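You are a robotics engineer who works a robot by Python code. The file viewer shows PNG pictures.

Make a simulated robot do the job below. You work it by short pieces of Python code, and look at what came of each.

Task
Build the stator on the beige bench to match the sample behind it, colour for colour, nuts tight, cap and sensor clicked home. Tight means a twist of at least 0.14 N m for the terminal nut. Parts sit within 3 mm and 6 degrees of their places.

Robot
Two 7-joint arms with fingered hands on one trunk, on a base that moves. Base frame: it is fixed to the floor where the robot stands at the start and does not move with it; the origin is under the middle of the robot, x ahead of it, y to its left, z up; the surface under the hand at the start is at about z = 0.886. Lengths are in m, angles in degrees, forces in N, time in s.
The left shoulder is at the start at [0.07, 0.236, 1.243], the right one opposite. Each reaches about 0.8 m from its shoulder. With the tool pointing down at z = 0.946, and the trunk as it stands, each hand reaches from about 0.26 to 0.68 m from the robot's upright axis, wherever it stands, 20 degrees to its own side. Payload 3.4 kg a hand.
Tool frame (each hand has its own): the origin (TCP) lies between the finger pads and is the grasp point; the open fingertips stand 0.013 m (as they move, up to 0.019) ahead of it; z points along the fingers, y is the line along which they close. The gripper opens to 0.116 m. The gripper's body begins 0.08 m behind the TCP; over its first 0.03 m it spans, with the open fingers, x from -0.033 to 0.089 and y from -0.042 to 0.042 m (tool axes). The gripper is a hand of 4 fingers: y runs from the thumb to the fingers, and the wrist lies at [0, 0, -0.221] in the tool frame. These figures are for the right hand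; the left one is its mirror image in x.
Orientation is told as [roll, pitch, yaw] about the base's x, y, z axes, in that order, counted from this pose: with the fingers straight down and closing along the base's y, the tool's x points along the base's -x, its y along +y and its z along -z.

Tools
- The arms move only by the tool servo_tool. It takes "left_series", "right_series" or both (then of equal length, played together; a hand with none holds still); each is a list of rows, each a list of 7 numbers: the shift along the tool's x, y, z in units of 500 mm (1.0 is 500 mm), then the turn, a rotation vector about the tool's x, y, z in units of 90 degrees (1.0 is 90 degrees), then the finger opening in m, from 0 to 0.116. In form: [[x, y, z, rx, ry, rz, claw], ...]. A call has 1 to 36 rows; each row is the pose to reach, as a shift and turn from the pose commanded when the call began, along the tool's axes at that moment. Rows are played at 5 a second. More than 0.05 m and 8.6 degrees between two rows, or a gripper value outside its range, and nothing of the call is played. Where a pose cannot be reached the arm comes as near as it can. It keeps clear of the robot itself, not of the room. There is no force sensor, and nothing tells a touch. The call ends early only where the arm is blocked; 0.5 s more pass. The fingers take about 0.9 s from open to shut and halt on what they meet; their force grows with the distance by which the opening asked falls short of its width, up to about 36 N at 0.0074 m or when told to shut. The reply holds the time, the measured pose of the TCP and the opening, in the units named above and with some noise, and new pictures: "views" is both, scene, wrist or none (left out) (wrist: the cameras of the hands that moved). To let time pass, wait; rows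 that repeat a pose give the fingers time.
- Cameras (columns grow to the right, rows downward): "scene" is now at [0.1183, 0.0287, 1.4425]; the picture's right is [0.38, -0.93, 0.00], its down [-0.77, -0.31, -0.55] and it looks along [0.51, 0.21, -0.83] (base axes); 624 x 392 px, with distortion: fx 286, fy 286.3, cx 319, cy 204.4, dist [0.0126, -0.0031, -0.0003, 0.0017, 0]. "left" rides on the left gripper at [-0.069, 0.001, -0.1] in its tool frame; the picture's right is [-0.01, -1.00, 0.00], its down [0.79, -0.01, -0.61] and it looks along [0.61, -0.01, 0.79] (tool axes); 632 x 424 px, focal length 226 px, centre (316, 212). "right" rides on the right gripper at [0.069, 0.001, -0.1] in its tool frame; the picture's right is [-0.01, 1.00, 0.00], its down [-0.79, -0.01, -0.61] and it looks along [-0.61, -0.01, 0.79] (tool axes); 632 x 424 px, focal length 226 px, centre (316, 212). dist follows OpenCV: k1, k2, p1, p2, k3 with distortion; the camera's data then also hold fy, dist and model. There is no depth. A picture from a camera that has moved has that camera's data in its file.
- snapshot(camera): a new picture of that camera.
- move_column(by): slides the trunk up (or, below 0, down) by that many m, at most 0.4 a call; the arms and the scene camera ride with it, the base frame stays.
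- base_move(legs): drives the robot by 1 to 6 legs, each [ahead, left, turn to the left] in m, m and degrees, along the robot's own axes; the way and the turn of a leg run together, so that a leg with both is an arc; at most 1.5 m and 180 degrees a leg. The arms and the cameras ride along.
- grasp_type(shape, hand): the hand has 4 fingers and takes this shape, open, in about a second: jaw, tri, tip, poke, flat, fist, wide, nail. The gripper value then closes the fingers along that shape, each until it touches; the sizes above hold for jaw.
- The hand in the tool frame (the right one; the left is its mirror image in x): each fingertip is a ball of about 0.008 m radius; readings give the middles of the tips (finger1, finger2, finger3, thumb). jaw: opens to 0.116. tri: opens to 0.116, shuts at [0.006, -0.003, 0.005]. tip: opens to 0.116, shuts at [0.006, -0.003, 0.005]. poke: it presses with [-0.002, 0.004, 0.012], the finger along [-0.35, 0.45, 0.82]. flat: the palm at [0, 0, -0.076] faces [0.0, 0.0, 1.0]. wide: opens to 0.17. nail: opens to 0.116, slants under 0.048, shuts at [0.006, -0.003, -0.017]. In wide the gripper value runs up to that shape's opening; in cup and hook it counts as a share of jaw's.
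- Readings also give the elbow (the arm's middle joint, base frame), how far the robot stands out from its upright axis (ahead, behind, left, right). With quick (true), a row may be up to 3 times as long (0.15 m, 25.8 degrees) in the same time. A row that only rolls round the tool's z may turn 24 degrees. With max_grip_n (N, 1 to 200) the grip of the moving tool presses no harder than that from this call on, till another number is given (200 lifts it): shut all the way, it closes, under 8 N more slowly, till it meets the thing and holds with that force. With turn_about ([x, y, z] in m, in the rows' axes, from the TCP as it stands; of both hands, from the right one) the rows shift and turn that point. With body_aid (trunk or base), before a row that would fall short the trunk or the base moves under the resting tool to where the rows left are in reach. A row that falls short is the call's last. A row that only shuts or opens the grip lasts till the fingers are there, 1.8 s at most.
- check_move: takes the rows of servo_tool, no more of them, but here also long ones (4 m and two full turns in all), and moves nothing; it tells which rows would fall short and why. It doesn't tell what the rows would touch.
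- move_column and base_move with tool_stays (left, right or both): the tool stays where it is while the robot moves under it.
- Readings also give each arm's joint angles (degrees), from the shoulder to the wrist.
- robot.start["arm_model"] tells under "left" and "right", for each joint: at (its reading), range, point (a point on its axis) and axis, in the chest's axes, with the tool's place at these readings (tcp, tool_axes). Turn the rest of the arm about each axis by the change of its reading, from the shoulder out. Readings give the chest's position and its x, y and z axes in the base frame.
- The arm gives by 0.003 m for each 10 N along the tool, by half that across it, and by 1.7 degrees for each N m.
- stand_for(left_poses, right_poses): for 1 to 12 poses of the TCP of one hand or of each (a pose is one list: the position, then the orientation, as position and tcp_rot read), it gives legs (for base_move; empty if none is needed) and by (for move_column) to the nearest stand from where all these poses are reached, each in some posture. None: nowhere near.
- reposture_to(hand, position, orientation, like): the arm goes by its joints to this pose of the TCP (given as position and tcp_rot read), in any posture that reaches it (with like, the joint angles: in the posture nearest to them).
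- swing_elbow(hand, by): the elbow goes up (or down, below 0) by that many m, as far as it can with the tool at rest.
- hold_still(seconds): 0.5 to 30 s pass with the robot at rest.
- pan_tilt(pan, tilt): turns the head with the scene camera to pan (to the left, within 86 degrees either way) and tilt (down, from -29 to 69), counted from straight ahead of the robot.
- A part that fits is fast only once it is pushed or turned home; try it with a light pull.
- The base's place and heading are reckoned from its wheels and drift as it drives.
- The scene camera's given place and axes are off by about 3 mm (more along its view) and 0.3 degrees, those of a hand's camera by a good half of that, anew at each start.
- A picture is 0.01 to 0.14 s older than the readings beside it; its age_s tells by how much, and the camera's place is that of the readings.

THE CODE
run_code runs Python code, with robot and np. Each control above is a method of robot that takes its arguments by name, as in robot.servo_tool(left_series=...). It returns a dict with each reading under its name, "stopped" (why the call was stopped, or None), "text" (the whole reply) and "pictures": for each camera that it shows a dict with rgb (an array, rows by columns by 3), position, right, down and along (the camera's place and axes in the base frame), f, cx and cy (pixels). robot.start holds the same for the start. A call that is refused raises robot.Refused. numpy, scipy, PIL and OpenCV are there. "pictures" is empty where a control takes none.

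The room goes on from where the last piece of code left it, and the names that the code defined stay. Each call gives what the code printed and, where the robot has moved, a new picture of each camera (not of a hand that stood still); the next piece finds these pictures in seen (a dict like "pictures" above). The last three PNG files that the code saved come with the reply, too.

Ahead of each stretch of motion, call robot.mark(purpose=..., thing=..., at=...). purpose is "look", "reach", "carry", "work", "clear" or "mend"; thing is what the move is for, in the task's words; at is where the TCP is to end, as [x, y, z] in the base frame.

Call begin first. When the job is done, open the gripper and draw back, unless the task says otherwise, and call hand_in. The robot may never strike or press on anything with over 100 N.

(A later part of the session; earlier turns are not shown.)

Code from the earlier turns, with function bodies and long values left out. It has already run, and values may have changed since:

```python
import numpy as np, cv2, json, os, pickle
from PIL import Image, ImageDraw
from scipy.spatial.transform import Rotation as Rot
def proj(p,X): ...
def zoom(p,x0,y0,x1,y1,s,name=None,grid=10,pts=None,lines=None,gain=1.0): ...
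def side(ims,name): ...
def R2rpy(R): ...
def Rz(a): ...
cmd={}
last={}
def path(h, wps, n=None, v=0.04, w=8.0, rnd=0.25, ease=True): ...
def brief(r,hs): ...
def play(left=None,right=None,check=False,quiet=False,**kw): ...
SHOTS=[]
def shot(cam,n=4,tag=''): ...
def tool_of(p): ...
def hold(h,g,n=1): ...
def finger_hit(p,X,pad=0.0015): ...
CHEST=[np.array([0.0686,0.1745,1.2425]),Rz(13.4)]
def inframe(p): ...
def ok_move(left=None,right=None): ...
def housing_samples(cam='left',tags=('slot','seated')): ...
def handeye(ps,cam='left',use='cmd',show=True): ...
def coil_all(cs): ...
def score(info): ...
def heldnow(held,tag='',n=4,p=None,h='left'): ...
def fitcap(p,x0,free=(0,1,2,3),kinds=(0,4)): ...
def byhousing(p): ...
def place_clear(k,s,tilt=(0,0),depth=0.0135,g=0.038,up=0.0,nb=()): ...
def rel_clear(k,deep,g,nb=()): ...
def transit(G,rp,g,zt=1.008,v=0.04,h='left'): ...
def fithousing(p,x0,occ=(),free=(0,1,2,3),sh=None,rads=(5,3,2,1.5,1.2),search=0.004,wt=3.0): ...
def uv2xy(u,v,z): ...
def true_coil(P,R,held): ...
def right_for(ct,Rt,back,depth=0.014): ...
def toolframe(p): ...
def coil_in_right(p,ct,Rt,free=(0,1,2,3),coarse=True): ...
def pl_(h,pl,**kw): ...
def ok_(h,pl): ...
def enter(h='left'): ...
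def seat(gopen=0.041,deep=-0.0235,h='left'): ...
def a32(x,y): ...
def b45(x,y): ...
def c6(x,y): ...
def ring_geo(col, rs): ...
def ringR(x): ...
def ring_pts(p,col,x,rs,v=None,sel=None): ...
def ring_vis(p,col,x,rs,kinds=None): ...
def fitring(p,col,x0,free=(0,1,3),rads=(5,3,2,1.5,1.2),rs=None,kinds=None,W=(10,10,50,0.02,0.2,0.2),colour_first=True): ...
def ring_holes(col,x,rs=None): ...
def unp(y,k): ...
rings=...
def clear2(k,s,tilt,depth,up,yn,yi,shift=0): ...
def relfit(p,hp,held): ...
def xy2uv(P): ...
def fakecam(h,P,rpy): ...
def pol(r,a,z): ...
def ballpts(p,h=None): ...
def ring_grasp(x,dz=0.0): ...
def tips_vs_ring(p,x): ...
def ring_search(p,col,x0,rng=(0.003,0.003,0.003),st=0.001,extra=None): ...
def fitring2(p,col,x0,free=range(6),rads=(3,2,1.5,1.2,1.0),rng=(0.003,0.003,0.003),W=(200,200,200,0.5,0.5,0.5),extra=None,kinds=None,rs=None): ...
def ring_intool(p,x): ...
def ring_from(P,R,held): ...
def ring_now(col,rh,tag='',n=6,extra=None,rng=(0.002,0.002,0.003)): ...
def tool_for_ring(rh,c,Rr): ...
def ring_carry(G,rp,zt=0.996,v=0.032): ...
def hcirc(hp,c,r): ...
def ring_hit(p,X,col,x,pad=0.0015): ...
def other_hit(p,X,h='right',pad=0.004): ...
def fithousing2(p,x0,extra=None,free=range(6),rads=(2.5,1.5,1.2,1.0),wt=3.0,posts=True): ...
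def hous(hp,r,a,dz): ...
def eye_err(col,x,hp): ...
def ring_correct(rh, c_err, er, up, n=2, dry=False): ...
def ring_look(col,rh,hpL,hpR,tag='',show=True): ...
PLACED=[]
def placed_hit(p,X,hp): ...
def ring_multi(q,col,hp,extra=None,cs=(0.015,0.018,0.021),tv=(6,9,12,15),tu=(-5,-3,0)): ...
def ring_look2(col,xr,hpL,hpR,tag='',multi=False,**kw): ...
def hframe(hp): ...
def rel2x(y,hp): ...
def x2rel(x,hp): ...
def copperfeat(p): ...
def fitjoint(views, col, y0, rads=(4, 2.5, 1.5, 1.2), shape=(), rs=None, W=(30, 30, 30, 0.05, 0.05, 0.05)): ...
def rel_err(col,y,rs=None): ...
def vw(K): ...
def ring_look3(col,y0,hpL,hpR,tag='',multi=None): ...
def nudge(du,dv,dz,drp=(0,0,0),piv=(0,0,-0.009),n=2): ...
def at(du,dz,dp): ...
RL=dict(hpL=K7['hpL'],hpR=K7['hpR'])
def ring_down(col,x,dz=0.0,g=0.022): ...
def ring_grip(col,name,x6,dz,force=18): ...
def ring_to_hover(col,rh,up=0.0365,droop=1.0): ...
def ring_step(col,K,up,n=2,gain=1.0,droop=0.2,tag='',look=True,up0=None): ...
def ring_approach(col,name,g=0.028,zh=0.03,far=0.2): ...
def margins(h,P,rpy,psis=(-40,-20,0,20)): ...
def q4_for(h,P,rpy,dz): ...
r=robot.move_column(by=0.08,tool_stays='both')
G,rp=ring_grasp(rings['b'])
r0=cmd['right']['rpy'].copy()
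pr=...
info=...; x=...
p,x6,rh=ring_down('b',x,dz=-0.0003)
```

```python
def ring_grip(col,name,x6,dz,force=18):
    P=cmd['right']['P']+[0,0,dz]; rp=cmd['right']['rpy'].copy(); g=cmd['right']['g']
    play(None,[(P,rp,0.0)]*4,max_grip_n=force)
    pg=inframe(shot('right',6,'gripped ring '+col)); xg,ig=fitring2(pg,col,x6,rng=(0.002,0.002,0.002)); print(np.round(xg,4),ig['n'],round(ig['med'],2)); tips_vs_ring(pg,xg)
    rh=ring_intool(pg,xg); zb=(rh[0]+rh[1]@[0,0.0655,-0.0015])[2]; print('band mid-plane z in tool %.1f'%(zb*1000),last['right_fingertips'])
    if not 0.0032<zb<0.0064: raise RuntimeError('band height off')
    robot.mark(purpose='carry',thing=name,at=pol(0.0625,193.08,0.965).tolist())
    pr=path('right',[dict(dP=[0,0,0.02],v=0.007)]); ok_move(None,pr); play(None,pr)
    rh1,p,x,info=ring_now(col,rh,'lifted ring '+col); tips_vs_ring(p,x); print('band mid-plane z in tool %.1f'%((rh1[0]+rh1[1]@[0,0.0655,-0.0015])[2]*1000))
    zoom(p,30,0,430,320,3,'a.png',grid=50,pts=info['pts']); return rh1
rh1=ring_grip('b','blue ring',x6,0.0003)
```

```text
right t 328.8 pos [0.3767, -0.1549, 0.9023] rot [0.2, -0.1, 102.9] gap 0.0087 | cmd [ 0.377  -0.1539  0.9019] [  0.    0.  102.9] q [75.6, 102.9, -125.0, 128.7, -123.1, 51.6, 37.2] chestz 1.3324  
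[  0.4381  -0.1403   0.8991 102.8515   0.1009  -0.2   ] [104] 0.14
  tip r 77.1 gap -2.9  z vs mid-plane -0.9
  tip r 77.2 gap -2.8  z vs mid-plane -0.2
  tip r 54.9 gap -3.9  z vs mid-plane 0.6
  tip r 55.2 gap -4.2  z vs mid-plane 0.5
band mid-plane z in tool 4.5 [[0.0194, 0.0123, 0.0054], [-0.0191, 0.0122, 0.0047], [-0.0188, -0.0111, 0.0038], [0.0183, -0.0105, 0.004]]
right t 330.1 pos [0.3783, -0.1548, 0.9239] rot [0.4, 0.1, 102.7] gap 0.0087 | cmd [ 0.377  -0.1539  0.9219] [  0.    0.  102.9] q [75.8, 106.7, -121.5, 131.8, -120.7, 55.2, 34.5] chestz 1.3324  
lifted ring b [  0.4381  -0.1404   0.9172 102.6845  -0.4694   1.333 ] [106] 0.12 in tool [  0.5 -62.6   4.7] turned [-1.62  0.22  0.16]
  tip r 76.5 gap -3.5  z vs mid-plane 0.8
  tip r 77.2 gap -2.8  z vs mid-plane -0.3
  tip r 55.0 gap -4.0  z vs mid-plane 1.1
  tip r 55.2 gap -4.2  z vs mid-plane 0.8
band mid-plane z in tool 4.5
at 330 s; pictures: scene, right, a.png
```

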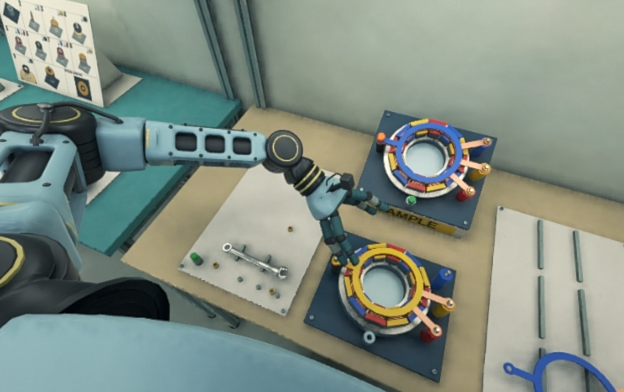

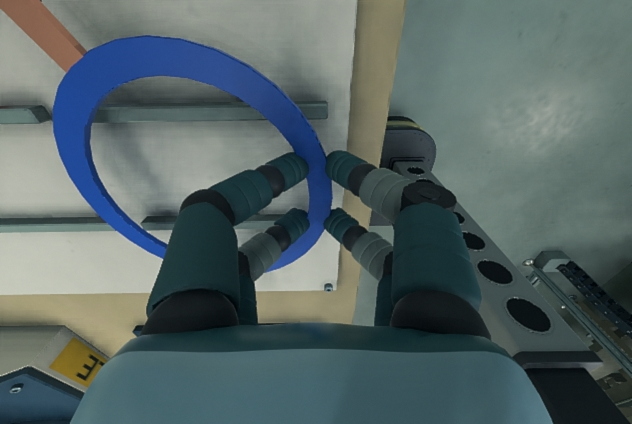

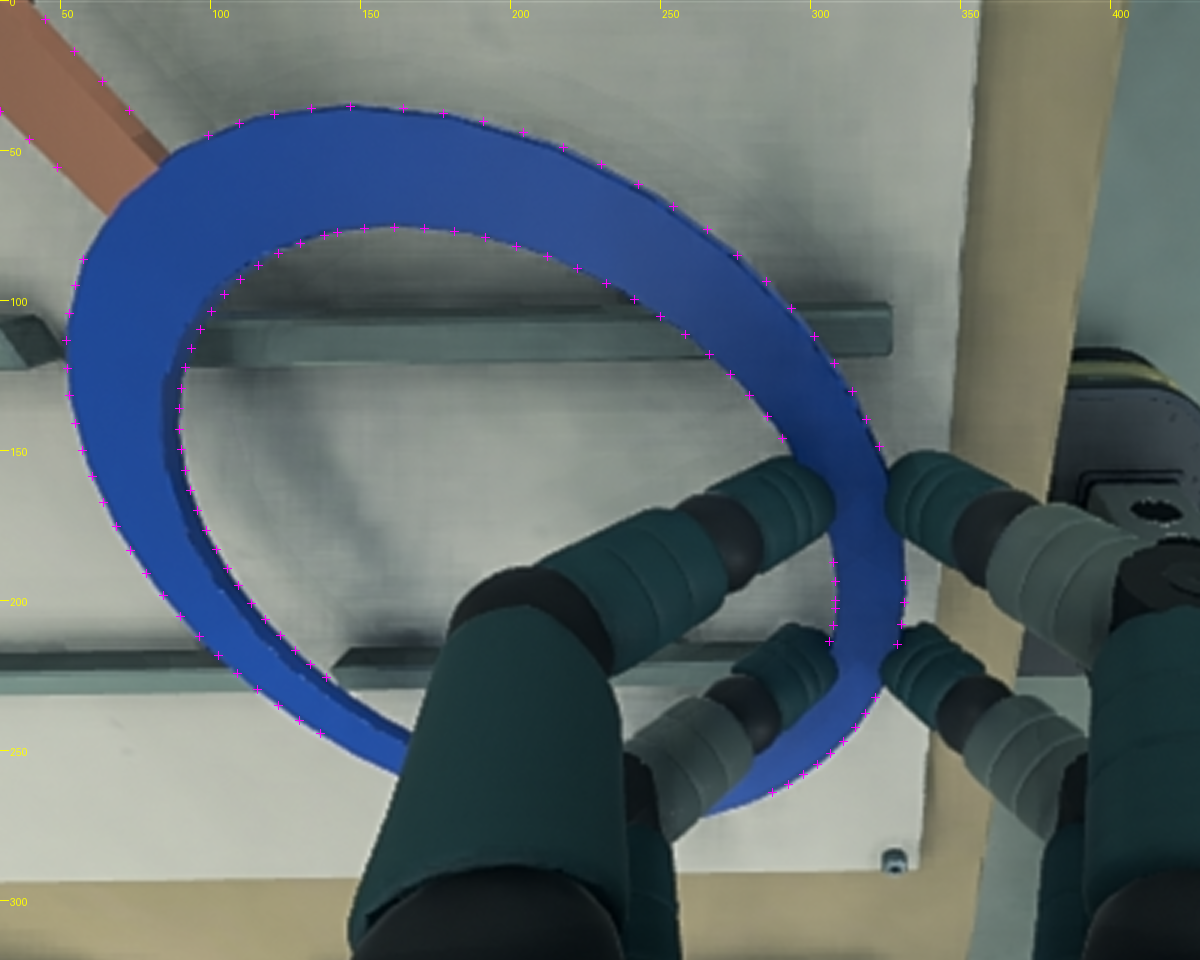

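```python
up=0.037; piv=np.array([0,0,0.004]); Rd=Rot.from_rotvec([-1.3,0,0],degrees=True).as_matrix(); rhp=(piv+Rd@(rh1[0]-piv),Rd@rh1[1])
G,rp=tool_for_ring(rhp,np.r_[0.4153,0.230,0.9449+up],Rz(103.1)); r0=cmd['right']['rpy'].copy(); print(G,rp)
pr=path('right',[dict(P=uv2xy(0.365,-0.215,0.955),rpy=r0+(rp-r0)*0.3,v=0.022),dict(P=uv2xy(0.412,-0.155,0.99),rpy=r0+(rp-r0)*0.6,v=0.028),dict(P=uv2xy(0.428,-0.08,0.996),rpy=r0+(rp-r0)*0.8,v=0.032),
   dict(P=uv2xy(0.424,0.02,0.996),rpy=rp,v=0.034),dict(P=uv2xy(0.404,0.095,0.996),v=0.034),dict(P=G,v=0.018)])
print(len(pr)); ok_move(None,pr); play(None,pr)
K1=ring_look3('b',np.array([0,0,up,0,0,0]),RL['hpL']+[0,0,0,0,0,0],RL['hpR'],'hover ring b'); rh=K1['rh']
print('in tool',np.round(rh[0]*1000,1),'band mid-plane z in tool %.1f'%((rh[0]+rh[1]@[0,0.0655,-0.0015])[2]*1000))
```

```text
[0.3541 0.2161 0.985 ] [ -2.704   -0.161  103.2707]
17
right t 334.8 pos [0.3555, 0.2146, 0.9853] rot [-2.3, -0.1, 103.1] gap 0.0084 | cmd [0.3541 0.2161 0.985 ] [ -2.7  -0.2 103.3] q [77.1, 24.8, -104.5, 125.2, -113.7, 81.4, 104.2] chestz 1.3302  
right [ 0.4163  0.2309  0.9189 13.1941  0.4292 -0.4595] [31, 131] 0.26 ring [111] 117 0.14
  eye-pin (u,v,up) [-1.58  0.42 36.45]  copper-stud [ 1.34  1.22 27.25]  centre [-0.09  0.43 36.04]  rot(v,-u,z) [ 1.37 -0.2   0.76]
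  tip r 77.2 gap -2.8  z vs mid-plane 0.5
  tip r 77.5 gap -2.5  z vs mid-plane -0.9
  tip r 55.3 gap -4.3  z vs mid-plane 1.4
  tip r 56.0 gap -5.0  z vs mid-plane 1.4
left [ 0.4163  0.2286  0.9201 13.1265 -0.2068 -0.5835] [53, 174] 0.22
joint [148, 36, 89, 10] 0.44
  eye-pin (u,v,up) [-1.29  0.08 37.64]  copper-stud [ 2.    1.01 26.2 ]  centre [ 0.39  0.1  36.16]  rot(v,-u,z) [ 1.51 -0.74  0.87]
in tool [ -0.2 -63.    7. ] band mid-plane z in tool 4.5
at 335 s; pictures: scene, right, a.png, b.png
```

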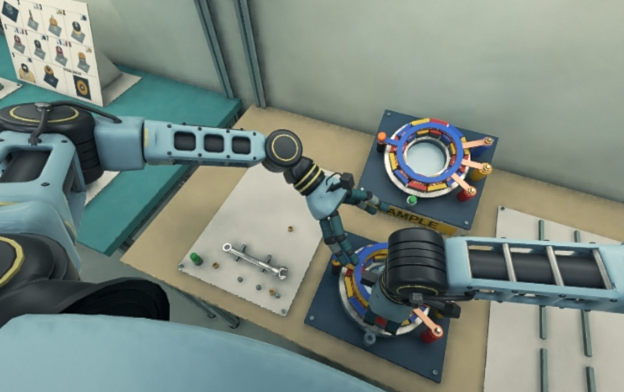

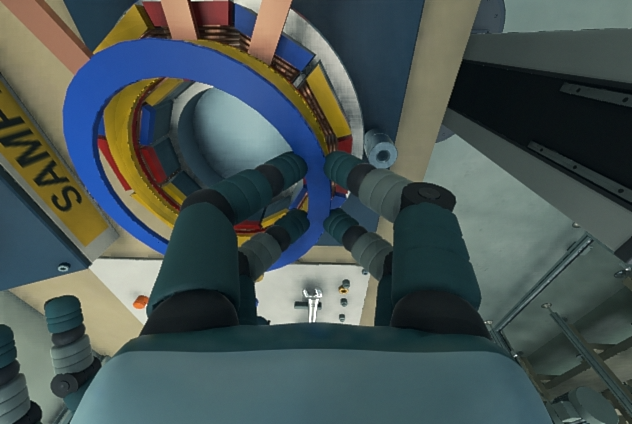

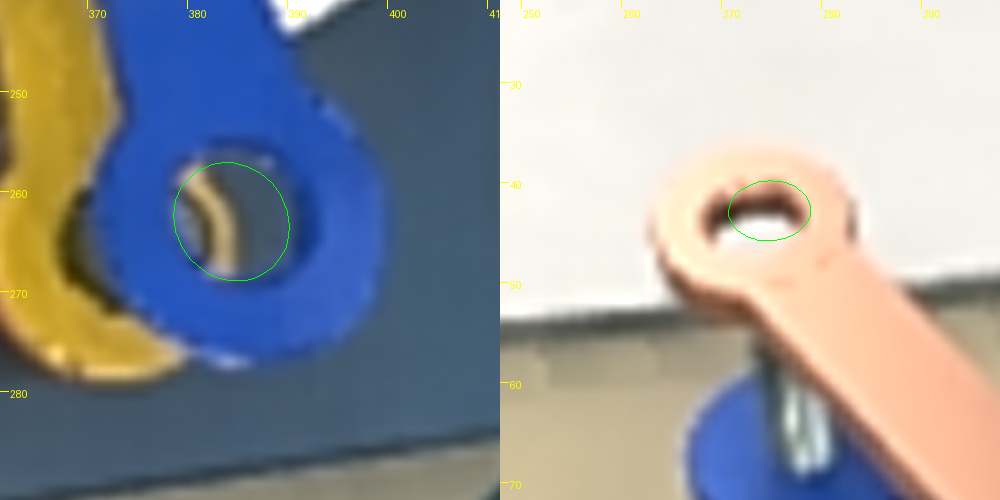

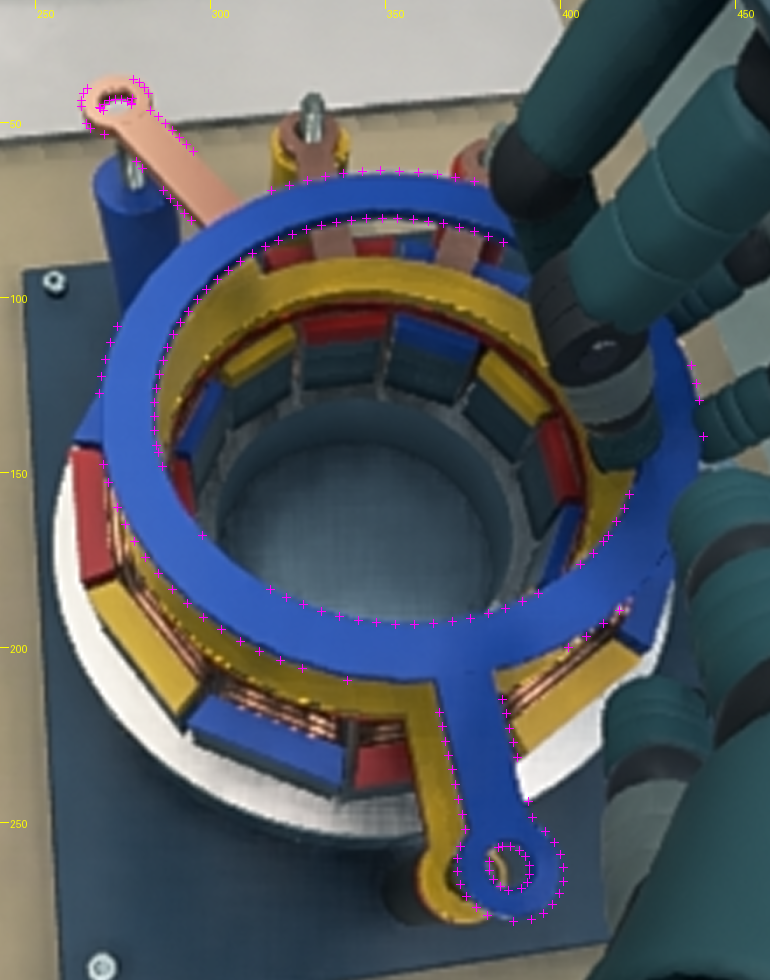

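```python
K1['y']=np.r_[K1['y'][:3],1.45,-0.45,0.8]
K2=ring_step('b',K1,0.0335,tag='aligned',gain=0.9,droop=0.0)
```

```text
right t 335.7 pos [0.3559, 0.2151, 0.9819] rot [-4.0, 0.3, 102.5] gap 0.0084 | cmd [0.354  0.2168 0.9808] [ -4.2   0.3 102.5] q [76.8, 23.9, -105.3, 125.3, -116.0, 82.0, 106.4] chestz 1.3302  
right [ 0.416   0.2306  0.9179 12.9271  0.1857 -0.6686] [30, 119] 0.19 ring [111] 117 0.16
  eye-pin (u,v,up) [-0.06  0.29 34.22]  copper-stud [ 1.06  0.58 27.17]  centre [ 0.51  0.29 34.22]  rot(v,-u,z) [ 0.05 -0.    0.29]
  tip r 77.2 gap -2.8  z vs mid-plane 0.7
  tip r 77.5 gap -2.5  z vs mid-plane -0.8
  tip r 55.3 gap -4.3  z vs mid-plane 1.6
  tip r 56.0 gap -5.0  z vs mid-plane 1.5
left [ 0.4163  0.2286  0.9201 13.1448 -0.2375 -0.5545] [58, 175] 0.19
joint [159, 39, 95, 10] 0.42
  eye-pin (u,v,up) [ 0.06  0.02 35.1 ]  copper-stud [ 1.45  0.4  26.55]  centre [ 0.76  0.03 34.34]  rot(v,-u,z) [ 0.03 -0.39  0.36]
in tool [ -0.3 -63.    7.2] band z 4.6 turned [0.02 0.03 0.03]
at 336 s; pictures: scene, right, a.png, b.png
```

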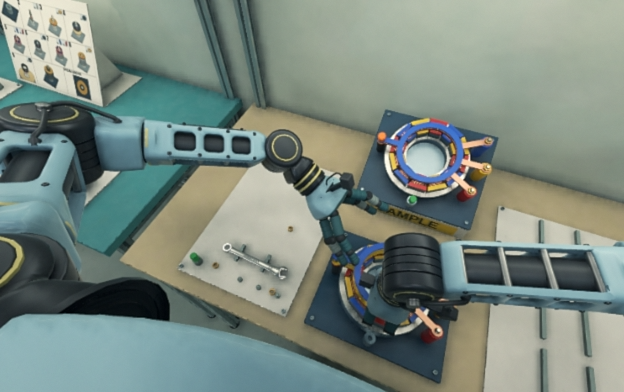

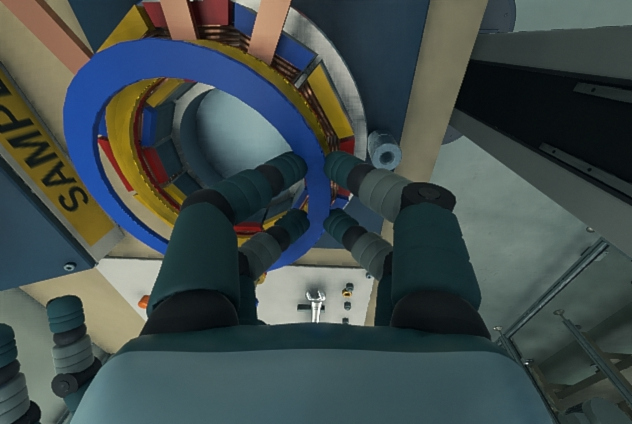

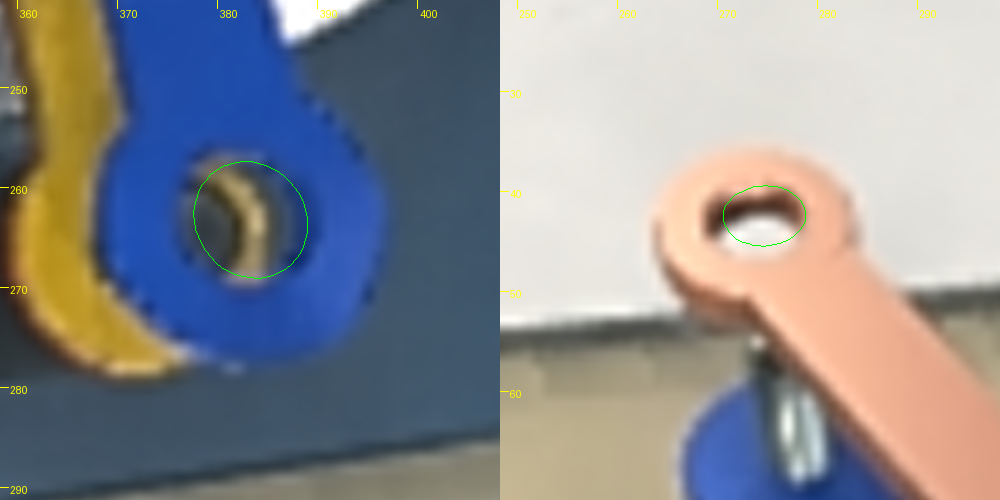

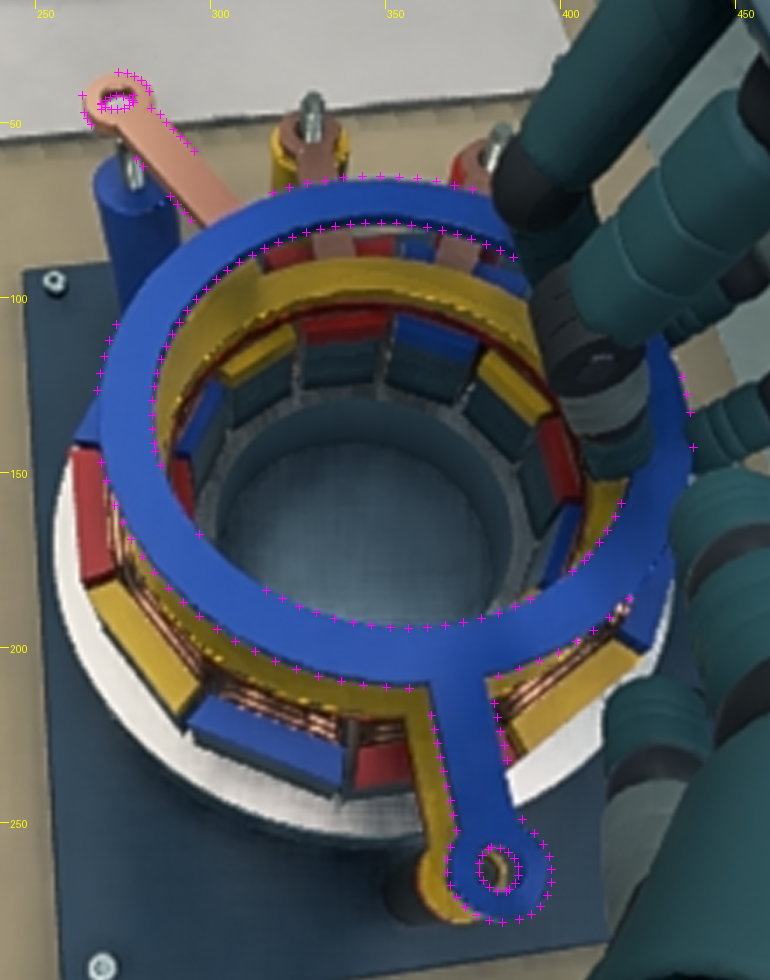

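```python
K2['y']=np.r_[0.00065,0.00015,0.0343,0.0,0.0,0.32]
K3=ring_step('b',K2,0.021,n=4,gain=0.85,droop=0.0,tag='engaged',up0=0.032)
```

```text
right t 337.1 pos [0.3556, 0.2154, 0.9682] rot [-4.0, 0.3, 102.5] gap 0.0084 | cmd [0.3538 0.2169 0.9675] [ -4.2   0.3 102.3] q [75.5, 23.6, -106.8, 124.1, -118.0, 80.8, 106.3] chestz 1.3302  
right [ 0.4157  0.2305  0.9177 12.5605  0.1865 -0.2144] [30, 104] 0.19 ring [114] 119 0.15
  eye-pin (u,v,up) [-0.66  0.26 20.42]  copper-stud [ 1.15  0.74 13.37]  centre [ 0.26  0.26 20.48]  rot(v,-u,z) [0.16 0.03 0.47]
  tip r 77.3 gap -2.7  z vs mid-plane 0.5
  tip r 77.5 gap -2.5  z vs mid-plane -1.0
  tip r 55.3 gap -4.3  z vs mid-plane 1.6
  tip r 56.0 gap -5.0  z vs mid-plane 1.6
left [ 0.4164  0.2286  0.9199 13.1959 -0.049  -0.4323] [67, 182] 0.24
joint [164, 36, 94, 10] 0.28
  eye-pin (u,v,up) [-0.46  0.03 20.64]  copper-stud [ 1.    0.41 13.34]  centre [ 0.28  0.03 20.62]  rot(v,-u,z) [ 0.26 -0.01  0.38]
in tool [ -0.3 -63.    7.7] band z 4.6 turned [-0.56 -0.07 -0.08]
at 337 s; pictures: scene, right, a.png, b.png
```

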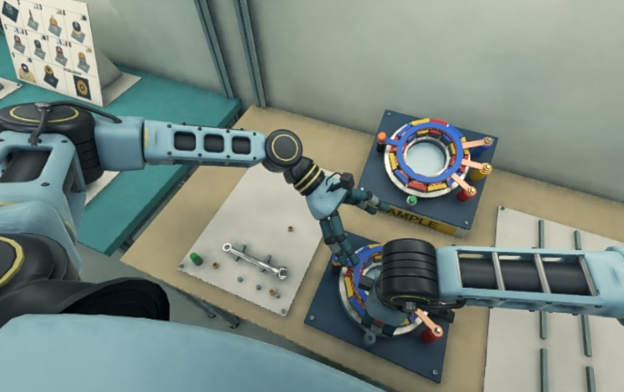

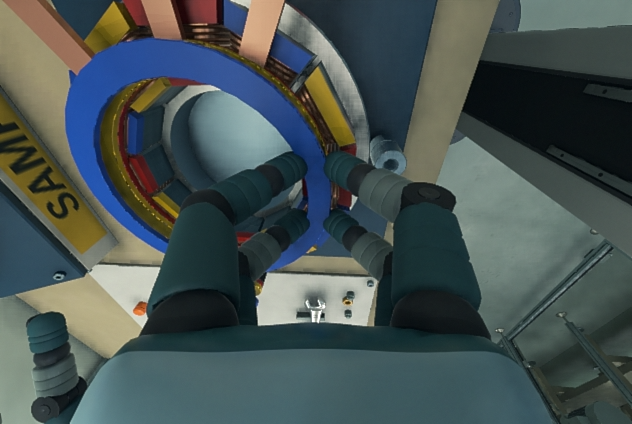

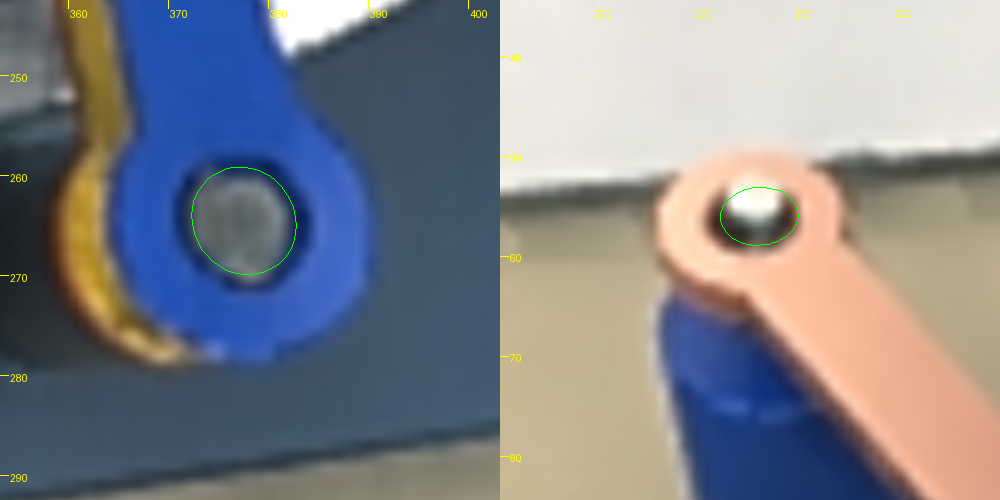

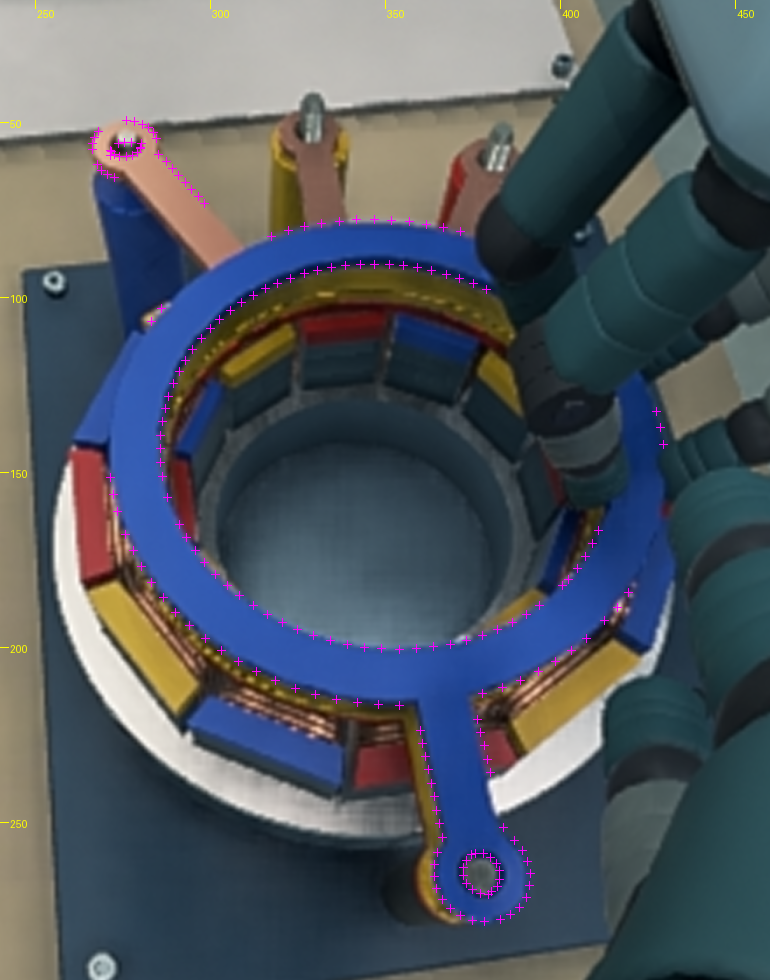

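```python
pr=path('right',[dict(dP=[0,0,-0.0035],n=2)],ease=False); ok_move(None,pr); play(None,pr,quiet=True)
robot.mark(purpose='clear',thing='blue ring',at=(cmd['right']['P']+[0,0,0.025]).tolist())
play(None,hold('right',0.024,1),quiet=True)
pr=path('right',[dict(dP=[0,0,0.026],v=0.012)],ease=False); ok_move(None,pr); play(None,pr)
K4=ring_look3('b',np.array([0,0,0.011,0,0,0]),K3['hpL'],K3['hpR'],'blue placed'); PLACED.append('b'); RL.update(hpL=K4['hpL'],hpR=K4['hpR'])
```

```text
right t 340.1 pos [0.3554, 0.2166, 0.9893] rot [-4.2, 0.3, 102.5] gap 0.0242 | cmd [0.3538 0.2169 0.99  ] [ -4.2   0.3 102.3] q [77.3, 23.9, -104.2, 126.0, -115.1, 83.1, 106.5] chestz 1.3302  
right [ 0.415   0.2296  0.919  12.8638  0.3218  0.0707] [48, 238] 0.26 ring [125] 135 0.26
  eye-pin (u,v,up) [ 0.68  0.22 11.52]  copper-stud [0.36 0.14 5.97]  centre [ 0.52  0.22 12.1 ]  rot(v,-u,z) [-0.29  0.3  -0.08]
  tip r 85.0 gap 5.0  z vs mid-plane 28.0
  tip r 84.3 gap 4.3  z vs mid-plane 27.7
  tip r 46.6 gap 4.4  z vs mid-plane 31.6
  tip r 46.5 gap 4.5  z vs mid-plane 30.9
left [ 0.4163  0.2286  0.92   13.2141 -0.0157 -0.4499] [72, 231] 0.25
joint [173, 51, 97, 10] 0.37
  eye-pin (u,v,up) [ 0.28 -0.05 13.36]  copper-stud [0.84 0.1  5.18]  centre [ 0.57 -0.05 12.76]  rot(v,-u,z) [-0.02 -0.31  0.14]
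at 340 s; pictures: scene, right, a.png, b.png
```

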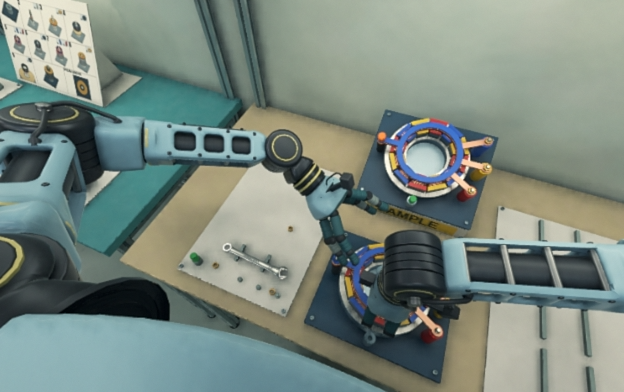

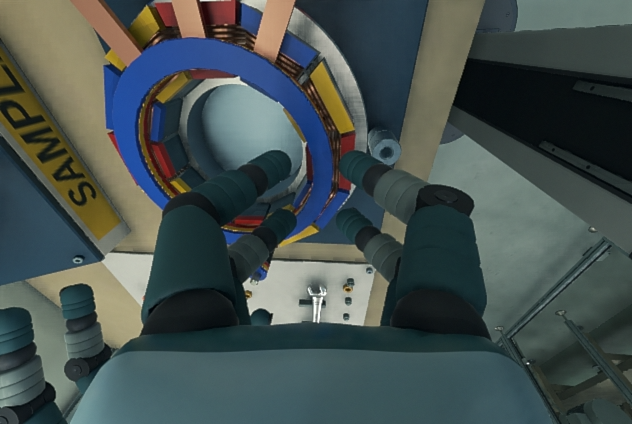

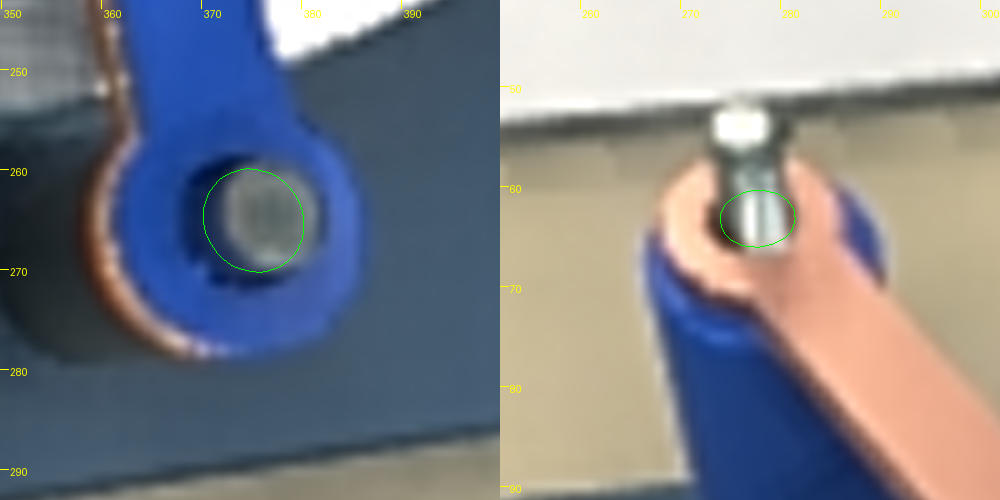

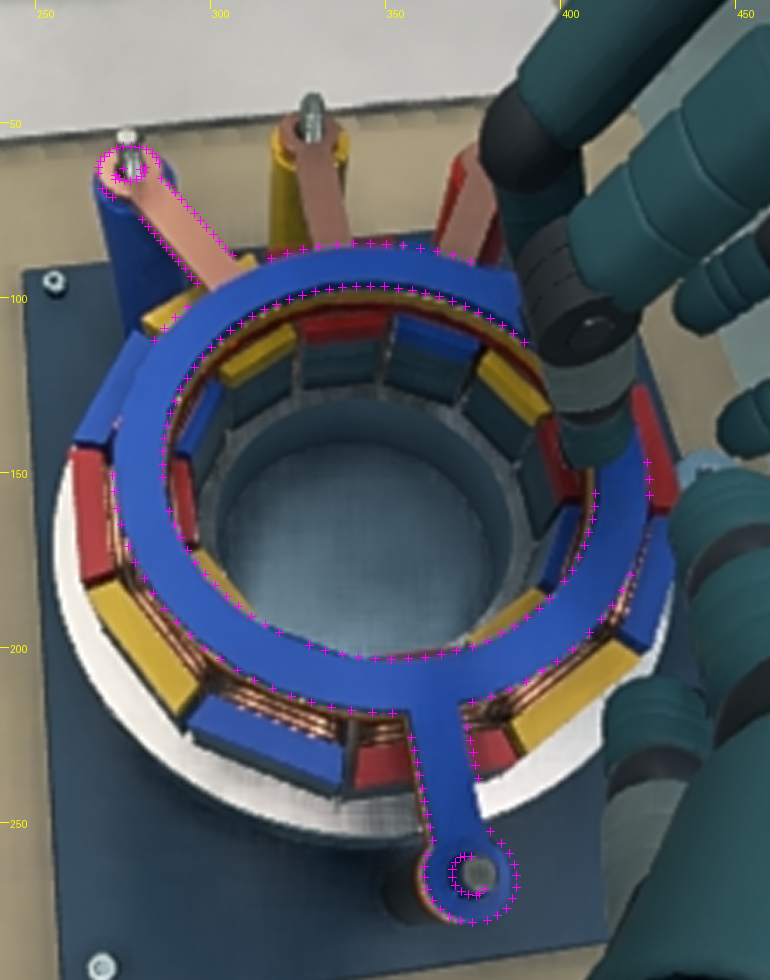

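```python
O=K4['O']
a=zoom(O,0,0,100,100,6,grid=10); b=zoom(O,80,125,160,205,7.5,grid=10); side([a,b],'a.png')
sc=shot('scene',12,'scene after rings')
zoom(sc,170,150,330,320,6,'b.png',grid=10)
a=zoom(sc,370,105,500,225,5,grid=10); b=zoom(sc,15,0,115,110,5.4,grid=10); side([a,b],'c.png')
NUT0={'n1':np.array([0.421,0.496,0.889]),'n2':np.array([0.273,0.428,0.889]),'n3':np.array([0.243,0.577,0.889]),'cap':np.array([0.580,0.541,0.895]),'sensor':np.array([0.228,0.615,0.91])}
VIS={}
for nm,X in NUT0.items():
    L=[]
    for i,q in enumerate(SHOTS):
        if q['cam']=='left' and 'cmd' in q:
            q=inframe(q); dv=X-q['position']; uv=proj(q,X)[0]
            if dv@q['along']>0.03 and 15<uv[0]<615 and 15<uv[1]<325 and not finger_hit(q,X[None],0.007)[0]: L.append((round(float(dv@q['along']),3),i,q['tag'],np.round(uv).astype(int).tolist(),round(np.degrees(np.arccos(-dv[2]/np.linalg.norm(dv))))))
    L.sort(); VIS[nm]=L; print(nm,L[:7])
```

```text
n1 [(0.116, 56, 'down r3', [243, 88], 9), (0.124, 28, 'down r1', [219, 91], 23), (0.139, 57, 'lifted r3', [243, 80], 7), (0.14, 42, 'down b4', [576, 193], 49), (0.145, 88, 'lifted f2', [415, 99], 41), (0.148, 29, 'lifted r1', [235, 82], 19), (0.155, 55, 'hover r3', [242, 76], 7)]
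n2 [(0.109, 28, 'down r1', [539, 32], 38), (0.133, 29, 'lifted r1', [499, 33], 32), (0.135, 21, 'lifted', [578, 53], 44), (0.135, 22, 'later', [578, 53], 44), (0.136, 6, '', [493, 111], 38), (0.136, 7, '', [493, 111], 38), (0.143, 3, '', [489, 133], 40)]
n3 [(0.114, 11, '', [544, 34], 38), (0.114, 12, '', [544, 34], 38), (0.13, 13, '', [516, 35], 35), (0.152, 72, 'lifted y1', [594, 158], 47), (0.168, 70, 'hover y1', [576, 143], 43), (0.176, 10, '', [462, 31], 27), (0.229, 52, 'slot4', [614, 244], 64)]
cap [(0.122, 107, 'down b2', [113, 110], 56), (0.133, 108, 'lifted b2', [130, 72], 48), (0.142, 106, 'hover b2', [141, 51], 44), (0.154, 56, 'down r3', [497, 107], 51), (0.168, 42, 'down b4', [314, 208], 37), (0.177, 57, 'lifted r3', [464, 98], 46), (0.191, 43, 'lifted b4', [319, 187], 32)]
sensor [(0.121, 11, '', [557, 125], 47), (0.121, 12, '', [557, 125], 47), (0.137, 13, '', [529, 115], 43), (0.161, 72, 'lifted y1', [580, 224], 54), (0.176, 70, 'hover y1', [564, 205], 50), (0.183, 10, '', [475, 90], 33)]
at 340 s; pictures: a.png, b.png, c.png
```

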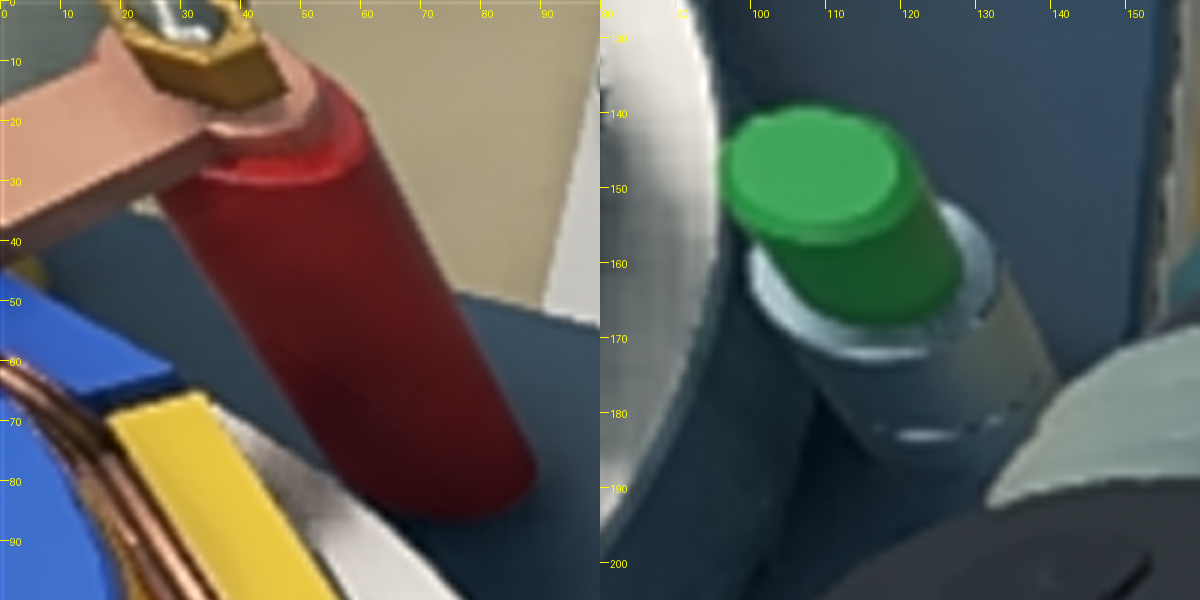

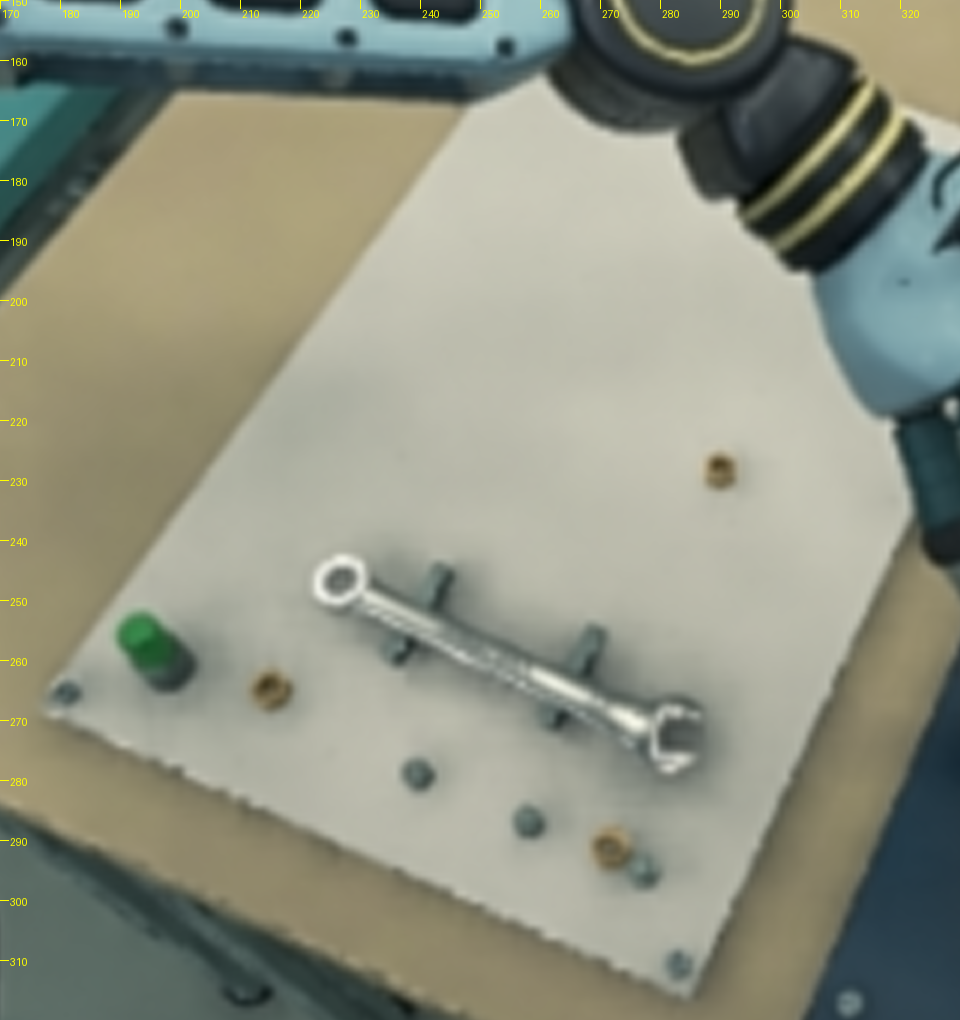

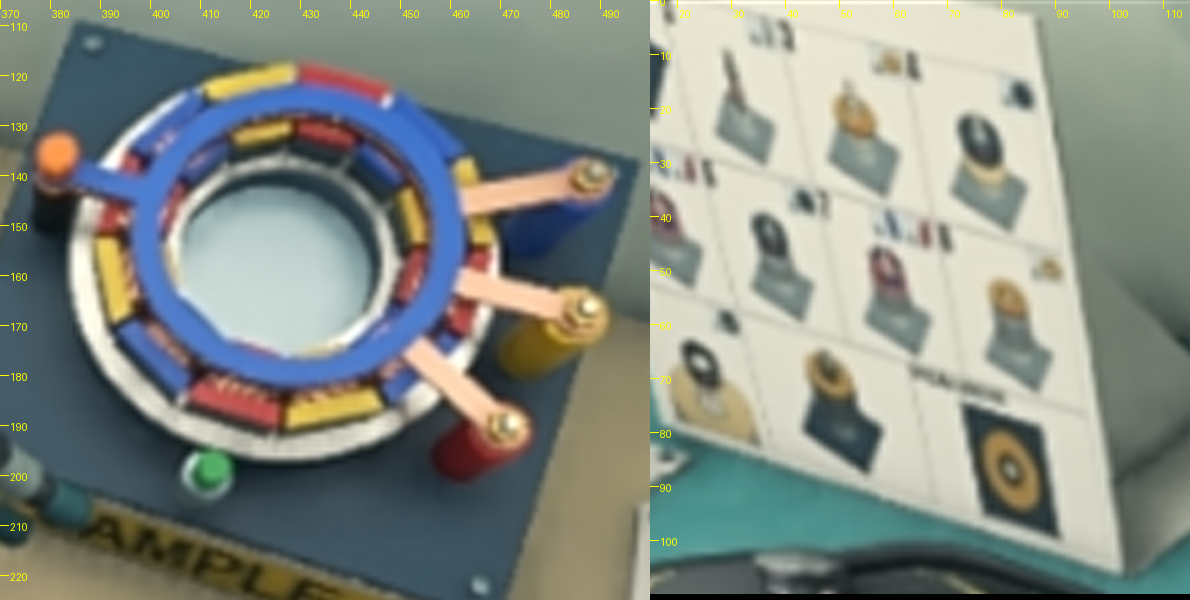

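```python
def crop(i,X,w=30,s=6,**kw):
    q=inframe(SHOTS[i]); uv=proj(q,X)[0]; return zoom(q,uv[0]-w,uv[1]-w,uv[0]+w,uv[1]+w,s,grid=10,**kw)
def sheet(rows,name):
    W=max(sum(i.width for i in r) for r in rows); H=sum(max(i.height for i in r) for r in rows); o=Image.new('RGB',(W,H)); y=0
    for r in rows:
        x=0
        for i in r: o.paste(i,(x,y)); x+=i.width
        y+=max(i.height for i in r)
    o.save(name)
sheet([[crop(i,NUT0['n1']) for i in (56,28,42,88)],[crop(i,NUT0['n2']) for i in (28,29,21,6)],[crop(i,NUT0['n3']) for i in (11,13,72,70)]],'a.png')
sheet([[crop(i,NUT0['cap'],w=36,s=5) for i in (107,108,56,42)],[crop(i,NUT0['sensor'],w=60,s=3) for i in (11,13,72,70)]],'b.png')
```

```text
at 340 s; pictures: a.png, b.png
```

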